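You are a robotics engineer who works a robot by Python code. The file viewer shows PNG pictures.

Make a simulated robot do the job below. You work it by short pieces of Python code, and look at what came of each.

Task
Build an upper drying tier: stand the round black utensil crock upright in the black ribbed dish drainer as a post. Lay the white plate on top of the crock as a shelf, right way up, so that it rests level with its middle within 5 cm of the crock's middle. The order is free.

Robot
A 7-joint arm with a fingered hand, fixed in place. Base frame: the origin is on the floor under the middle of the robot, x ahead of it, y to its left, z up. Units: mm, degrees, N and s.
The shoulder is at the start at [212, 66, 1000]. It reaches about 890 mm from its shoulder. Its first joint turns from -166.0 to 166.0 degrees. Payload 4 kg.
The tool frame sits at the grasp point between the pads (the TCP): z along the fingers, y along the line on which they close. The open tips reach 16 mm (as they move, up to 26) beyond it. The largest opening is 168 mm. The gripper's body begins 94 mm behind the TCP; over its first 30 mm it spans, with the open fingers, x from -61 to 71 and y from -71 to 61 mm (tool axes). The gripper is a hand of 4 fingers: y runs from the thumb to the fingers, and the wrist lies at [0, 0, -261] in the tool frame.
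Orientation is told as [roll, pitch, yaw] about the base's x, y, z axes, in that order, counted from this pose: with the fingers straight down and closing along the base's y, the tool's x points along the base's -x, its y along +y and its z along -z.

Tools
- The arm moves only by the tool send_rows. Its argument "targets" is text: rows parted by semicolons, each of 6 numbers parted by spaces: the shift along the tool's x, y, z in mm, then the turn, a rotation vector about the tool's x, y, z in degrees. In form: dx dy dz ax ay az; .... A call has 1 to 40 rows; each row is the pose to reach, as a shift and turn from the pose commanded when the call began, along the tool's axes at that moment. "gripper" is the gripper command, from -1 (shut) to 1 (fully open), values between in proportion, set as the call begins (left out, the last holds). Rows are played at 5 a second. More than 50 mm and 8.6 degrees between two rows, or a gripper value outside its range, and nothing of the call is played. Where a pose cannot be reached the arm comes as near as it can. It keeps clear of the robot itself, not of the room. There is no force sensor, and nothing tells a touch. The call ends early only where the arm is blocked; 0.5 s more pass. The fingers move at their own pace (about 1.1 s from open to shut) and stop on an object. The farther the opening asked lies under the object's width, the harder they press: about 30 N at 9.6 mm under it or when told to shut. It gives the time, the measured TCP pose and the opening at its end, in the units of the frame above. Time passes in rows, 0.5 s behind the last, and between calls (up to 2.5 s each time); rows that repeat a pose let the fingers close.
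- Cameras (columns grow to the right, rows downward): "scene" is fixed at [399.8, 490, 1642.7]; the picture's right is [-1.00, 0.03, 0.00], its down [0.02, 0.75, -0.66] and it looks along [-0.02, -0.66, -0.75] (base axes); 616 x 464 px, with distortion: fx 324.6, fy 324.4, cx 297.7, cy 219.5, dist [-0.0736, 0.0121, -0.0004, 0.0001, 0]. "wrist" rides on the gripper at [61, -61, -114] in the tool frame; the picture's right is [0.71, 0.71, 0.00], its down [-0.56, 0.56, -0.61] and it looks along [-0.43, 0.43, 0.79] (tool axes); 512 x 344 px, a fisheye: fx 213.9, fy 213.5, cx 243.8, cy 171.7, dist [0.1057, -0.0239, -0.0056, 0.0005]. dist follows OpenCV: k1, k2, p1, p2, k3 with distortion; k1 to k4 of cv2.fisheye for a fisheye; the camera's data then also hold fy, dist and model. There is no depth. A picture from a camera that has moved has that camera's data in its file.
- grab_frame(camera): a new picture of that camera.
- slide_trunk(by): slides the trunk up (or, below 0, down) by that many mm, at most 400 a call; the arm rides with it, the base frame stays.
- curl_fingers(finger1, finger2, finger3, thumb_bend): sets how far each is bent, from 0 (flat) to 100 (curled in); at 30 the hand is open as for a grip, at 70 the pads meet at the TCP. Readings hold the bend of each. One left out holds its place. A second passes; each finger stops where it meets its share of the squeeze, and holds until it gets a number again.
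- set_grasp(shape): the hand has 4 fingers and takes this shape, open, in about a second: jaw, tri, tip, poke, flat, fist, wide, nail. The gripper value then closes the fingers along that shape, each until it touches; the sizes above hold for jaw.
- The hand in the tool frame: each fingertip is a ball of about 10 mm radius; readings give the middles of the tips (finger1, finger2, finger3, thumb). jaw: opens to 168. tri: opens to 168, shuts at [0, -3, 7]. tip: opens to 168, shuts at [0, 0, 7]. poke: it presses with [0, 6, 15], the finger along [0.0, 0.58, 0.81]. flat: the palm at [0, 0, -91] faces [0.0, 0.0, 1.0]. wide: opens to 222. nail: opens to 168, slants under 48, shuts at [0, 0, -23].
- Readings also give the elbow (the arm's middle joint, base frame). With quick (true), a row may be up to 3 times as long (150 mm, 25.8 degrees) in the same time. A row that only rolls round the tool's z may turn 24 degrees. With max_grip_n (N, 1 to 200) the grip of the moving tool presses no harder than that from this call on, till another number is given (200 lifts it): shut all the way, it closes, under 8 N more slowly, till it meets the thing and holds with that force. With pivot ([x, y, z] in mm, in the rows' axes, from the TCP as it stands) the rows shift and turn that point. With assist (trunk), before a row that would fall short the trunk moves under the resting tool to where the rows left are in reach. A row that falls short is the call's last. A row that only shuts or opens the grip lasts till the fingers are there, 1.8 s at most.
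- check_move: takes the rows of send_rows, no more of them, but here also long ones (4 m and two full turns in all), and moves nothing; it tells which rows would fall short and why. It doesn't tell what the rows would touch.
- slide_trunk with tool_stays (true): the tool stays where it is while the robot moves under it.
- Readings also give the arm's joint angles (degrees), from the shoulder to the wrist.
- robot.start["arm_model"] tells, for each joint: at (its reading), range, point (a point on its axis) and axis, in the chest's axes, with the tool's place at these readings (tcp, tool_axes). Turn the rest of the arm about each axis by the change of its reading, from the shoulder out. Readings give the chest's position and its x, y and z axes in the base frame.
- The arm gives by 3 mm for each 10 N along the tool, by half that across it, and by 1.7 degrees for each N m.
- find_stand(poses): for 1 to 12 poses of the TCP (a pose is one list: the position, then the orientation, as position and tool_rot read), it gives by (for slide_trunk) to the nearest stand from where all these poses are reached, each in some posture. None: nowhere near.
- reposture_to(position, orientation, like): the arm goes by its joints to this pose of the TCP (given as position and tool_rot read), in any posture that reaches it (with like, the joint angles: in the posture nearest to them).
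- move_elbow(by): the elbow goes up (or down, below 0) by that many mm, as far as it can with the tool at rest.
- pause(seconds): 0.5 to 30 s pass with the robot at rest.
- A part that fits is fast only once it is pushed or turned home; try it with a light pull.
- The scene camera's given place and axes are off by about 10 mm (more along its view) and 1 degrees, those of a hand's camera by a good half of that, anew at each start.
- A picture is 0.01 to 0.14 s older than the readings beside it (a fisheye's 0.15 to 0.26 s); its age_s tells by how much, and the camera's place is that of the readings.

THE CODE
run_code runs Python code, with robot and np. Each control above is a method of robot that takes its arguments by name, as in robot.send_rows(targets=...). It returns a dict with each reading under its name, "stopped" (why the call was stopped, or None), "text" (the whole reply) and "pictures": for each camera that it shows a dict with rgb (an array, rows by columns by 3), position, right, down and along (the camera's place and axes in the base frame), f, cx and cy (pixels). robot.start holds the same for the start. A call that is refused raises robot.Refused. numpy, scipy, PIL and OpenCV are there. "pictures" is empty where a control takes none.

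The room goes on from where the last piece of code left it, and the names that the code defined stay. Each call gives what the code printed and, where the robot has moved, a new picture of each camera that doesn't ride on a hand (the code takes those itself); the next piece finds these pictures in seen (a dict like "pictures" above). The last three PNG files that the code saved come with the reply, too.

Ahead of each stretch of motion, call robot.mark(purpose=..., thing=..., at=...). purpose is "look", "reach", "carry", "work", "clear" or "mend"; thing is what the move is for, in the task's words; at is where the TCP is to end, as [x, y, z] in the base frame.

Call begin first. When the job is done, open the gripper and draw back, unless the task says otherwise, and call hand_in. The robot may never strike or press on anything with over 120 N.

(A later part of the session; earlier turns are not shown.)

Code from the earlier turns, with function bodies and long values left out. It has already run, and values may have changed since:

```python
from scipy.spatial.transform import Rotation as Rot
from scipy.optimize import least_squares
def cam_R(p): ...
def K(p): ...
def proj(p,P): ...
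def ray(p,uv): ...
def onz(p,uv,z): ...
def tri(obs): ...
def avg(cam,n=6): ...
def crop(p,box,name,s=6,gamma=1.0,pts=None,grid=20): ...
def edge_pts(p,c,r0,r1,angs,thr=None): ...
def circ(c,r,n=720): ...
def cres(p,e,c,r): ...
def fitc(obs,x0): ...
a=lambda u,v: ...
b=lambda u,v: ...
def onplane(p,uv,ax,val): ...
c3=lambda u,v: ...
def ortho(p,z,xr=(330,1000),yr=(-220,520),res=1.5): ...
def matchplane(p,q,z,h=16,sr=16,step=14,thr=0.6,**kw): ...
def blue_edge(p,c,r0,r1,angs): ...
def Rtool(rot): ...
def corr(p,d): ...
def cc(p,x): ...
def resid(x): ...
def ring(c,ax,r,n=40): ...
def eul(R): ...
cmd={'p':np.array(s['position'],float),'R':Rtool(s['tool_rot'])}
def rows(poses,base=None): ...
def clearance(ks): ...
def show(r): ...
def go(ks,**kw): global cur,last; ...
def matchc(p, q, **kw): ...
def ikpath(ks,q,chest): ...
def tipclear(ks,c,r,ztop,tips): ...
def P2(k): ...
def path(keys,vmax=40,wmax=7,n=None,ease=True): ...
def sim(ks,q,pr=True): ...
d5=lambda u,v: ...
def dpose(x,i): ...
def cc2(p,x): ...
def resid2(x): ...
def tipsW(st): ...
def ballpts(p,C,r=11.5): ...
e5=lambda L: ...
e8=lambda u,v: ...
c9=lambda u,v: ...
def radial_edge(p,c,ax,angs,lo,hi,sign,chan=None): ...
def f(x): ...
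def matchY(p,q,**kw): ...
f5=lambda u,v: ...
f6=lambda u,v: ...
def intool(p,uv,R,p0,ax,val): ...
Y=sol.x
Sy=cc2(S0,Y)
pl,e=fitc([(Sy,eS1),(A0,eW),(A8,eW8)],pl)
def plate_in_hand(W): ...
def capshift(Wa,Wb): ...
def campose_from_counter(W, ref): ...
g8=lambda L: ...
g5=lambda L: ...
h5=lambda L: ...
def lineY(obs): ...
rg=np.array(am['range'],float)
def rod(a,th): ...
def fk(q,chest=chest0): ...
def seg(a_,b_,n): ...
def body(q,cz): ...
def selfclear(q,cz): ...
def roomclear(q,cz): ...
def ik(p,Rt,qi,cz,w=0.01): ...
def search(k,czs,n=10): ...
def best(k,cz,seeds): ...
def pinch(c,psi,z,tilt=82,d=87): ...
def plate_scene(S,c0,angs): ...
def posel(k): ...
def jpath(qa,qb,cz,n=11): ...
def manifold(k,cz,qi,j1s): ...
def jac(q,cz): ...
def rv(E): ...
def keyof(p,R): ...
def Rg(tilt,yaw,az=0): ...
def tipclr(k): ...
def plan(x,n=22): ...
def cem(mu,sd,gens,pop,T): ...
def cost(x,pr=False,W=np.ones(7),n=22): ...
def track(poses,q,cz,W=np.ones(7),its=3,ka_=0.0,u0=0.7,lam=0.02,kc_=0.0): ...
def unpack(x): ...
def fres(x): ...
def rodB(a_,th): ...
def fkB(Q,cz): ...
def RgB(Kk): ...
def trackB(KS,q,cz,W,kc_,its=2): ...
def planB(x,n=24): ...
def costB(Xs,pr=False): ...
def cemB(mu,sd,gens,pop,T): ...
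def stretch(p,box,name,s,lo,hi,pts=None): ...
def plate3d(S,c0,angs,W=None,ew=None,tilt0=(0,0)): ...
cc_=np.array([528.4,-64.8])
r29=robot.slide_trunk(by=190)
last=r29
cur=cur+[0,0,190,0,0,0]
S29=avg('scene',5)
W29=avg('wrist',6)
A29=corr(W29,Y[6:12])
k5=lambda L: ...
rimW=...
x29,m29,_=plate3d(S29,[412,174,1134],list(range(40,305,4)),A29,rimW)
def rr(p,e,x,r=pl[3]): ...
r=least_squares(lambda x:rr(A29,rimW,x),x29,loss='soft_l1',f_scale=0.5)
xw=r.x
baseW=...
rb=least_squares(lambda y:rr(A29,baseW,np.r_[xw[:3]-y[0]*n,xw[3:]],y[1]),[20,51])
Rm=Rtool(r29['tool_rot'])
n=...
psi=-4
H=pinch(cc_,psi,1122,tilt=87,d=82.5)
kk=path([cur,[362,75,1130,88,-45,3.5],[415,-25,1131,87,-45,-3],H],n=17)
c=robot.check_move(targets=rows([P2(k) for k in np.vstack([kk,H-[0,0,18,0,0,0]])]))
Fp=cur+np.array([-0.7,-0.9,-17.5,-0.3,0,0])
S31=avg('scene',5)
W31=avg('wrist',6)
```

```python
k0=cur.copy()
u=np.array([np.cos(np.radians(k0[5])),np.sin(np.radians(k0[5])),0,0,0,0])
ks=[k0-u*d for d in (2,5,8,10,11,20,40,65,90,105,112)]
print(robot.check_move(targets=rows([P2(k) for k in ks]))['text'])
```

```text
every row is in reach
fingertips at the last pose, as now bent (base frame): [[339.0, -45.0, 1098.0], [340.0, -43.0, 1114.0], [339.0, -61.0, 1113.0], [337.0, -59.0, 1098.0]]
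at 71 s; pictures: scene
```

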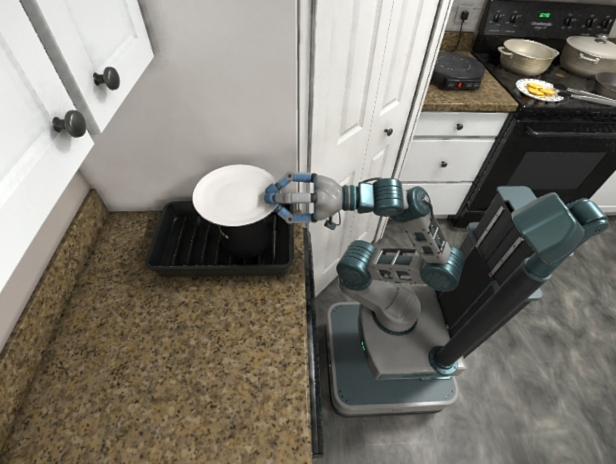

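```python
Q,E=track([P2(k) for k in ks],last['joint angles'],770.5)
for q,e,k in zip(Q,E,ks): print(np.round(k[:3]),np.round(q,1),round(e,1),round(selfclear(q,770.5)),round(roomclear(q,770.5)))
print(rg)
```

```text
[ 443.  -60. 1104.] [ 36.8  -5.  -64.6 114.1 -36.4  38.2 -22.3] 0.0 78 85
[ 440.  -60. 1104.] [ 37.3  -5.6 -65.  114.  -36.3  38.6 -22.1] 0.0 78 86
[ 437.  -59. 1104.] [ 37.7  -6.2 -65.3 113.9 -36.3  39.  -21.9] 0.0 76 87
[ 435.  -59. 1104.] [ 37.9  -6.6 -65.6 113.9 -36.3  39.3 -21.8] 0.0 75 87
[ 434.  -59. 1104.] [ 38.1  -6.8 -65.7 113.9 -36.2  39.4 -21.7] 0.0 74 87
[ 425.  -59. 1104.] [ 39.3  -8.7 -66.7 113.6 -36.1  40.7 -21.2] 0.0 68 89
[ 405.  -57. 1104.] [ 41.6 -12.5 -68.8 112.9 -35.8  43.6 -20.1] 0.0 57 94
[ 381.  -55. 1104.] [ 44.1 -17.1 -71.3 111.7 -35.2  47.5 -18.9] 0.0 43 99
[ 356.  -54. 1104.] [ 45.9 -21.1 -73.7 110.3 -34.7  51.6 -17.8] 0.0 31 102
[ 341.  -53. 1104.] [ 46.7 -23.3 -74.9 109.2 -34.5  54.1 -17.1] 0.0 25 104
[ 334.  -52. 1104.] [ 47.  -24.2 -75.5 108.7 -34.4  55.4 -16.8] 0.0 22 105
[[-164.  164.]
 [-135.  135.]
 [ -84.  118.]
 [   2.  147.]
 [ -84.   84.]
 [-115.  115.]
 [-172.  172.]]
at 71 s; pictures: none, as the robot has not moved
```

```python
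robot.mark(purpose='clear',thing='white plate',at=[float(v) for v in (k0-u*95)[:3]])
r=go([k0-u*d for d in (0.5,3,6,8.5,10)],gripper=-0.25)
print(r['finger_gap'],r['fingertips'])
W32=corr(avg('wrist'),Y[6:12]); S32=avg('scene')
from PIL import Image
Image.fromarray(np.clip(W32['rgb'],0,255).astype(np.uint8)).resize((1024,688),Image.LANCZOS).save('w32.png')
Image.fromarray(np.clip(S32['rgb'],0,255).astype(np.uint8)).crop((140,130,380,300)).resize((1200,850),Image.LANCZOS).save('s32.png')
```

```text
{'stopped': None, 'clock': 74.1, 'position': [436.3, -59.0, 1106.4], 'tool_rot': [85.5, -45.0, -90.9], 'finger_gap': 83.5, 'bend': [50.0, 50.0, 50.0, 50.0], 'fingertips': [[51.2, 0.3, 7.6], [-0.2, 51.5, 7.4], [-50.7, -0.5, 7.1], [-0.3, -51.3, 6.0]], 'joint angles': [37.9, -6.6, -65.3, 113.3, -36.2, 39.4, -21.8], 'elbow': [2.4, 14.8, 913.1], 'chest position': [-0.4, 0.3, 770.5]}
err [0.9 0.2 1.9] [-0.1  -0.11 -0.08]
83.5 [[51.2, 0.3, 7.6], [-0.2, 51.5, 7.4], [-50.7, -0.5, 7.1], [-0.3, -51.3, 6.0]]
at 74 s; pictures: scene, w32.png, s32.png
```

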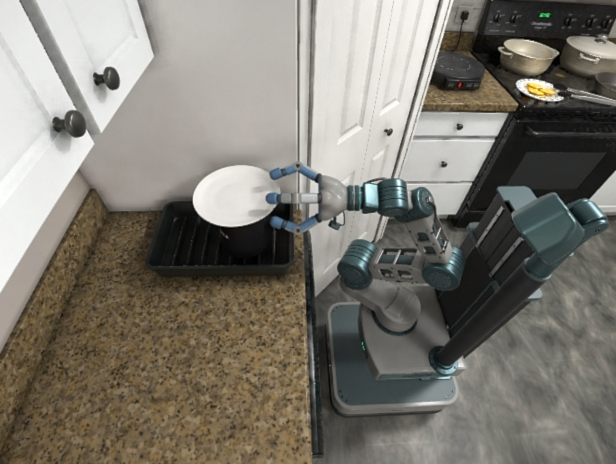

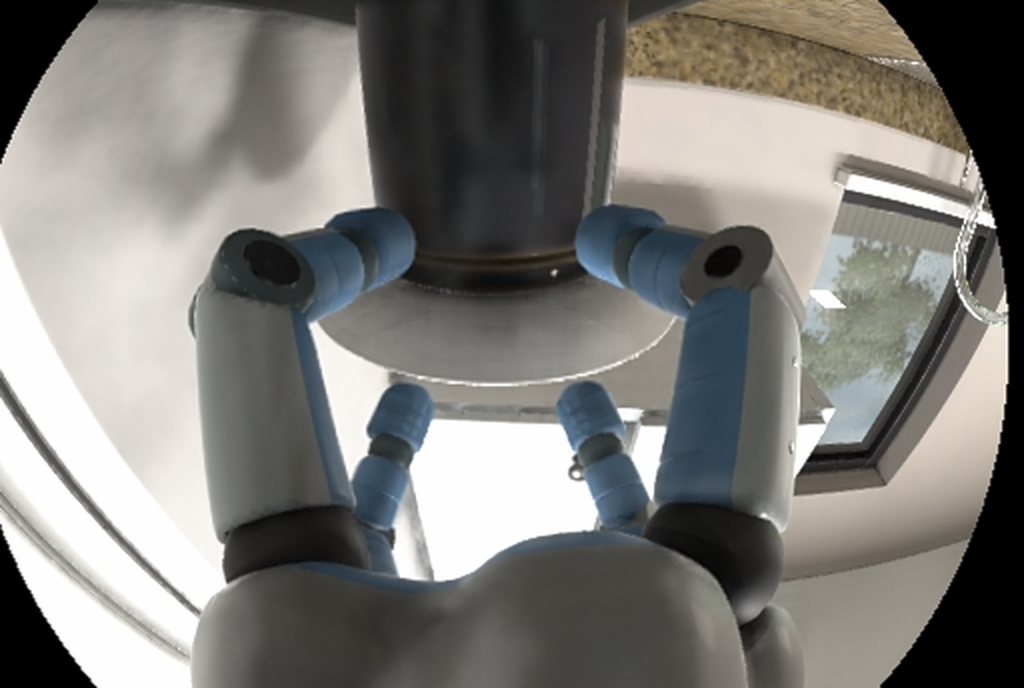

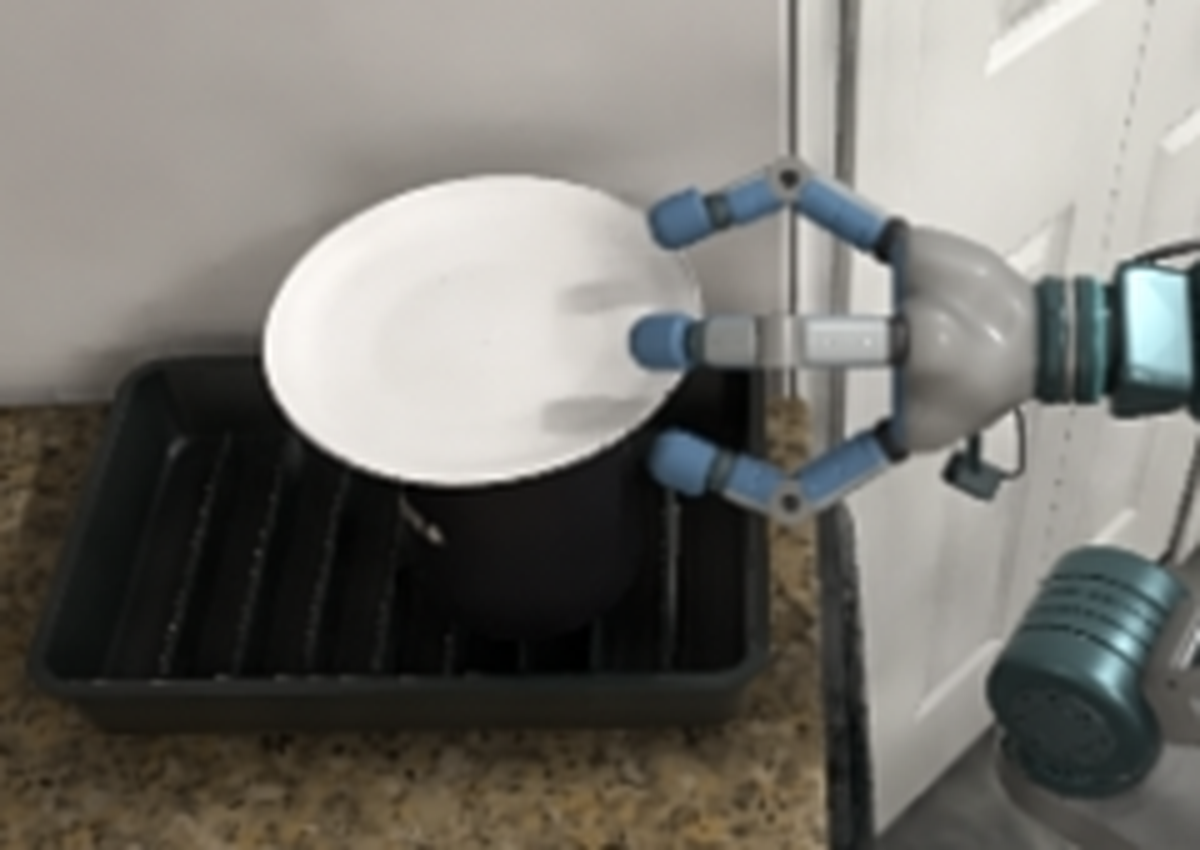

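```python
print(plate3d(S32,[528,-65,1116],list(range(0,360,4))))
```

```text
(array([ 531. ,  -70.2, 1110.1,    0.8,   -0.5]), np.float64(0.58), array([[276.468953  , 195.47124142],
       [276.06718782, 197.40484592],
       [276.45913254, 199.39607192],
       [276.54254881, 201.41965852],
       [276.51374659, 203.49005013],
       [275.49648111, 205.39005534],
       [274.4788875 , 207.28685169],
       [272.52056603, 208.85189037],
       [271.51021896, 210.75367052],
       [269.59248385, 212.26345486],
       [268.13342642, 214.00659327],
       [266.16570169, 215.47068016],
       [264.21476756, 216.95298596],
       [262.11694744, 218.34571106],
       [259.6038933 , 219.35474068],
       [257.32600335, 220.60784291],
       [254.74707356, 221.51946676],
       [252.23839753, 222.56296575],
       [249.61632598, 223.50113872],
       [246.95507699, 224.51610362],
       [243.93940063, 224.55042526],
       [241.13019152, 225.51706662],
       [238.12461016, 225.56130434],
       [235.08229906, 226.46018998],
       [231.97323145, 226.50601516],
       [228.82446346, 226.49002148],
       [225.59295345, 226.49470773],
       [222.71028218, 225.49719434],
       [219.3655694 , 225.42216745],
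       [216.44872083, 224.47468677],
       [213.63717019, 223.38682259],
       [210.6665351 , 222.45347039],
       [207.85993051, 221.28435991],
       [205.48630772, 219.71761803],
       [202.94564302, 218.27382223],
       [200.63628975, 216.64325414],
       [198.66924775, 214.80518518],
       [197.25326203, 212.71989784],
       [195.48384402, 210.80794121],
       [194.47719995, 208.62769684],
       [193.49181586, 206.47796449],
       [192.52227872, 204.33753876],
       [192.45609805, 202.05344897],
       [192.51327205, 199.81771519],
       [192.49013229, 197.63498612],
       [192.48272921, 195.47124142],
       [193.48893273, 193.35646272],
       [193.50845289, 191.22282423],
       [194.53316182, 189.19855944],
       [195.56147323, 187.21592426],
       [196.49556455, 185.2309998 ],
       [198.48642172, 183.56624147],
       [199.51299943, 181.63650924],
       [201.37507947, 180.02830397],
       [202.76813575, 178.22514757],
       [204.68729751, 176.68236449],
       [206.75475351, 175.24755132],
       [208.87910989, 173.86662434],
       [211.20916213, 172.66355926],
       [213.43979445, 171.37155172],
       [215.86210917, 170.25744605],
       [218.39039265, 169.25883719],
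       [220.9633539 , 168.29287462],
       [223.63535622, 167.44134412],
       [226.33011244, 166.52059846],
       [229.09276342, 165.51923929],
       [232.1363166 , 165.52431107],
       [235.08727384, 164.58216905],
       [238.16938314, 164.48229287],
       [241.26362483, 164.53536254],
       [244.40282784, 164.54944118],
       [247.29014926, 165.48418679],
       [250.4993512 , 165.53601831],
       [253.38680515, 166.38674015],
       [256.68874538, 166.63197496],
       [259.55094233, 167.63285413],
       [261.82250078, 169.28171075],
       [264.57305063, 170.39278514],
       [267.21305785, 171.65491869],
       [268.89832444, 173.62172892],
       [269.51249289, 176.12460931],
       [270.66175898, 178.13437149],
       [272.60937028, 179.70728727],
       [274.48829309, 181.35707341],
       [275.52892177, 183.327869  ],
       [278.5002298 , 184.78594606],
       [279.45490256, 186.86116158],
       [279.50978277, 189.08064494],
       [279.54419315, 191.24243554],
       [279.56298938, 193.36625592]]))
at 74 s; pictures: none, as the robot has not moved
```

```python
kk=path([cur,k0-u*95],n=5)
print(np.round(kk[:,:3]))
r=go(list(kk),gripper=0.2)
```

```text
[[ 425.  -59. 1104.]
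 [ 404.  -57. 1104.]
 [ 382.  -56. 1104.]
 [ 361.  -54. 1104.]
 [ 351.  -53. 1104.]]
{'stopped': None, 'clock': 75.6, 'position': [350.0, -53.4, 1104.4], 'tool_rot': [85.5, -45.0, -90.9], 'finger_gap': 132.3, 'bend': [39.0, 38.0, 39.0, 39.0], 'fingertips': [[75.3, -0.4, 7.7], [-0.3, 75.8, 6.9], [-76.4, 0.4, 6.9], [0.1, -76.2, 6.5]], 'joint angles': [43.4, -21.4, -74.2, 109.2, -31.6, 54.1, -19.6], 'elbow': [-42.1, -23.2, 871.2], 'chest position': [0.9, 0.6, 764.9]}
err [-0.6 -0.1 -0.1] [-0.1  -0.11 -0.08]
at 76 s; pictures: scene
```

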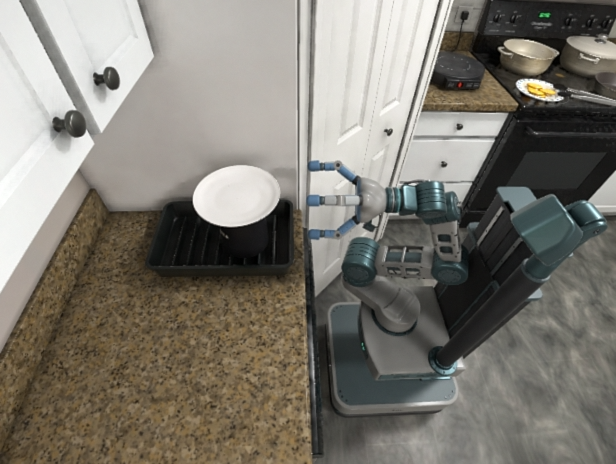

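```python
W33=corr(avg('wrist'),Y[6:12]); S33=avg('scene')
res=plate3d(S33,[529,-67,1113],list(range(0,360,4))); print(res[:2])
pc=res[0]
im=Image.fromarray(np.clip(W33['rgb'],0,255).astype(np.uint8)).resize((1536,1032),Image.LANCZOS)
from PIL import ImageDraw
d=ImageDraw.Draw(im)
for c,rr_,col in (([528.4,-64.8,1098],61.5,'lime'),([528.4,-64.8,1113],100,'red'),([528.4,-64.8,930],61.5,'cyan')):
    for uu,vv in proj(W33,circ(c,rr_,60)):
        x,y=(uu+.5)*3,(vv+.5)*3; d.ellipse((x-1.5,y-1.5,x+1.5,y+1.5),fill=col)
im.save('w33.png')
a=Image.fromarray(np.clip(robot.start['pictures']['scene']['rgb'] if 'pictures' in robot.start else robot.start['scene']['rgb'],0,255).astype(np.uint8))
b=Image.fromarray(np.clip(S33['rgb'],0,255).astype(np.uint8))
o=Image.new('RGB',(1232,464)); o.paste(a,(0,0)); o.paste(b,(616,0)); o.save('cmp.png')
g=lambda i:Image.fromarray((255*(np.asarray(i.crop((130,140,330,300)),float)/255)**0.6).astype(np.uint8)).resize((800,640),Image.LANCZOS)
o=Image.new('RGB',(1600,640)); o.paste(g(a),(0,0)); o.paste(g(b),(800,0)); o.save('cmp2.png')
```

```text
(array([ 530.1,  -68.4, 1112.1,    0.7,   -0.3]), np.float64(0.34))
at 76 s; pictures: w33.png, cmp.png, cmp2.png
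```

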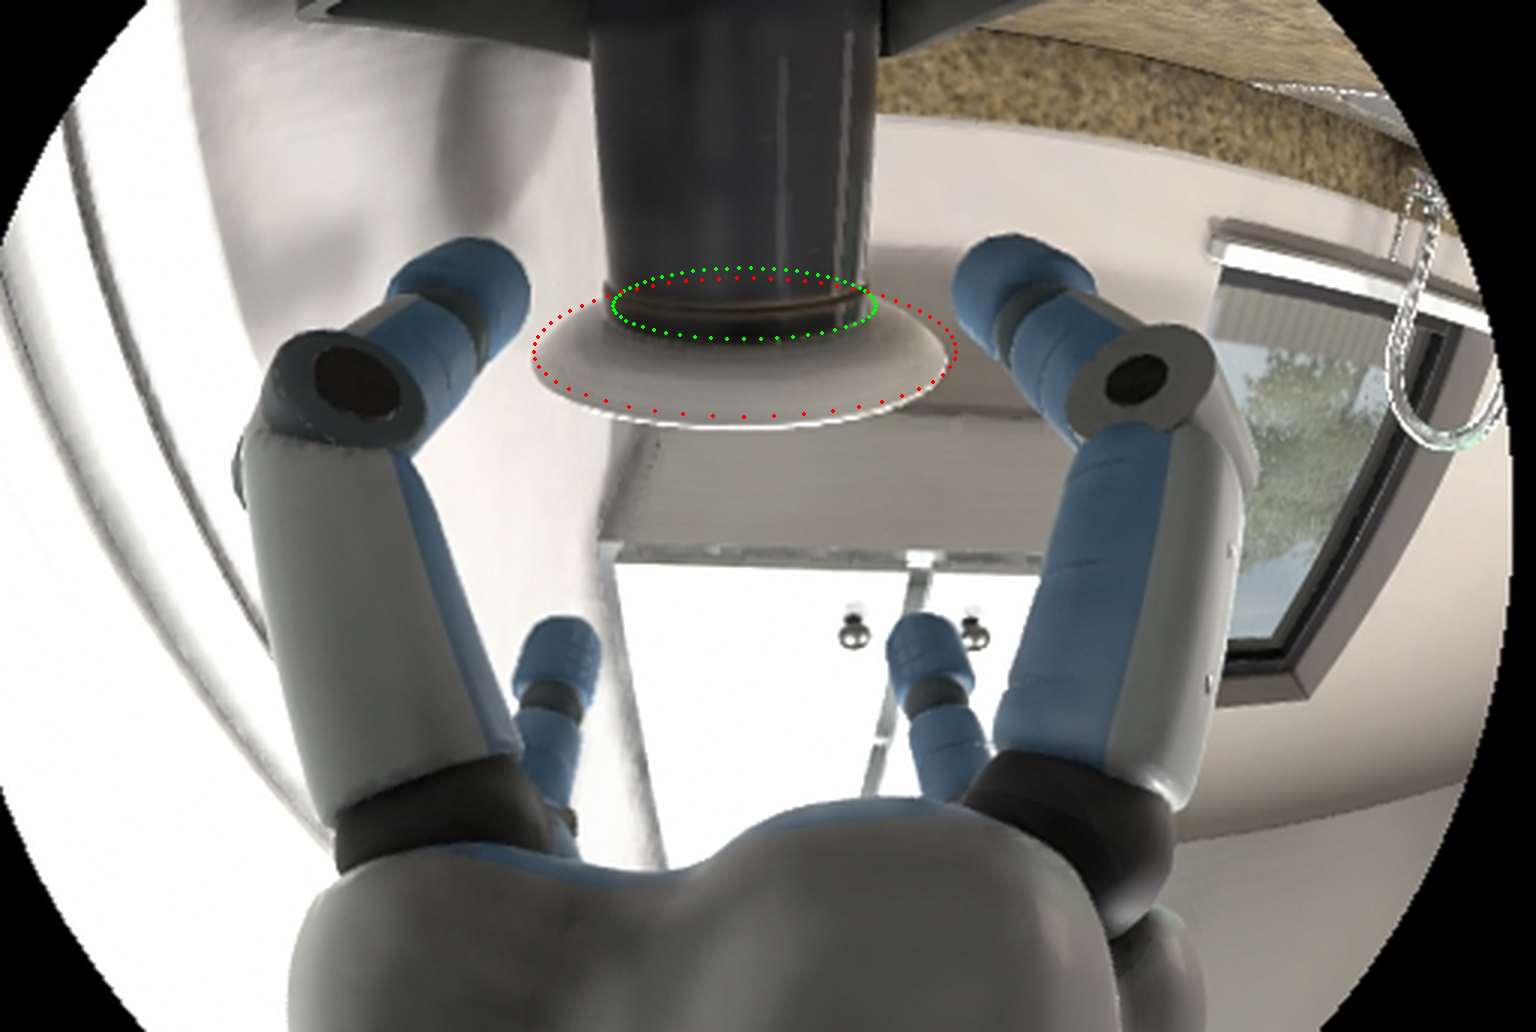

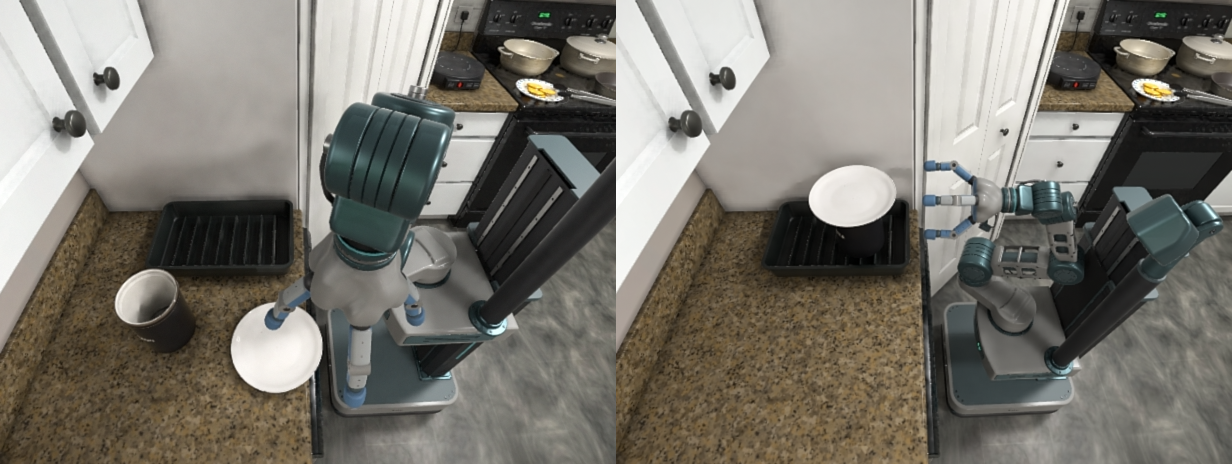

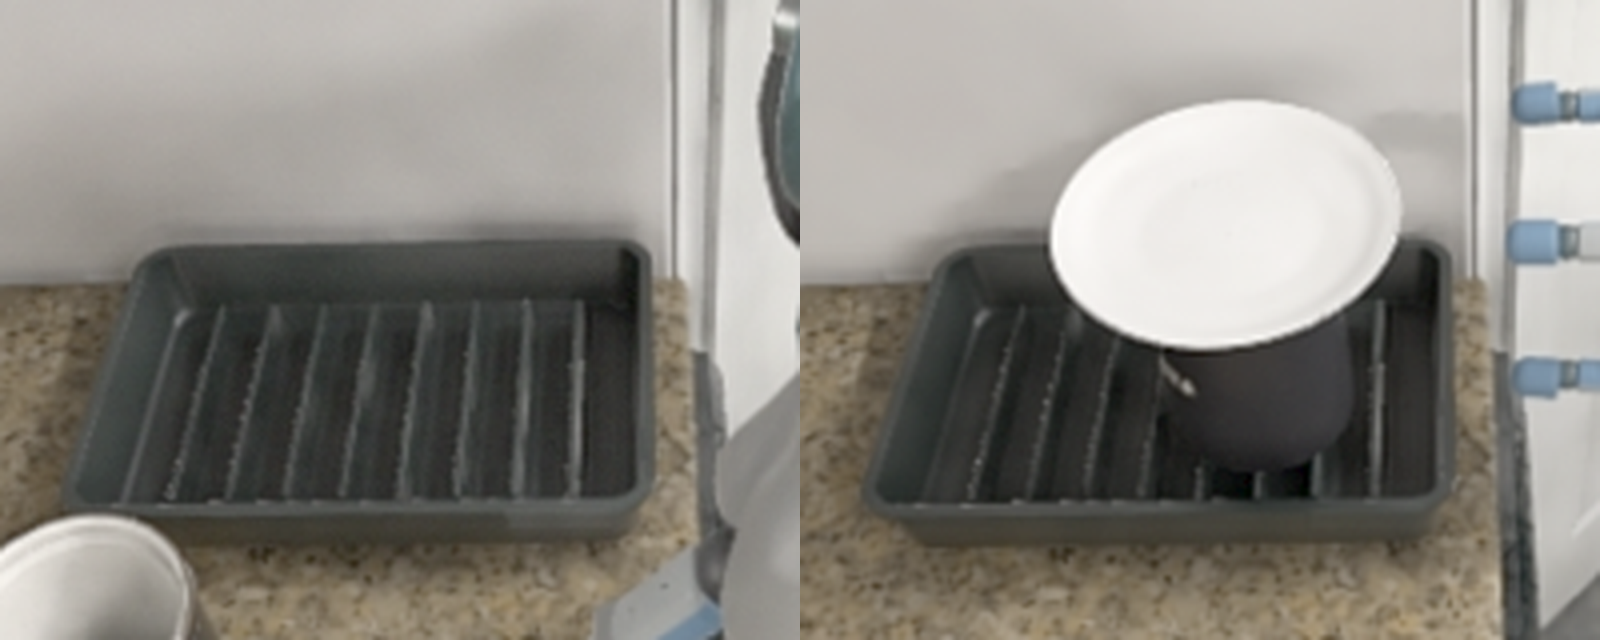

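Request:
hand_in()

```text
Handed in.
```

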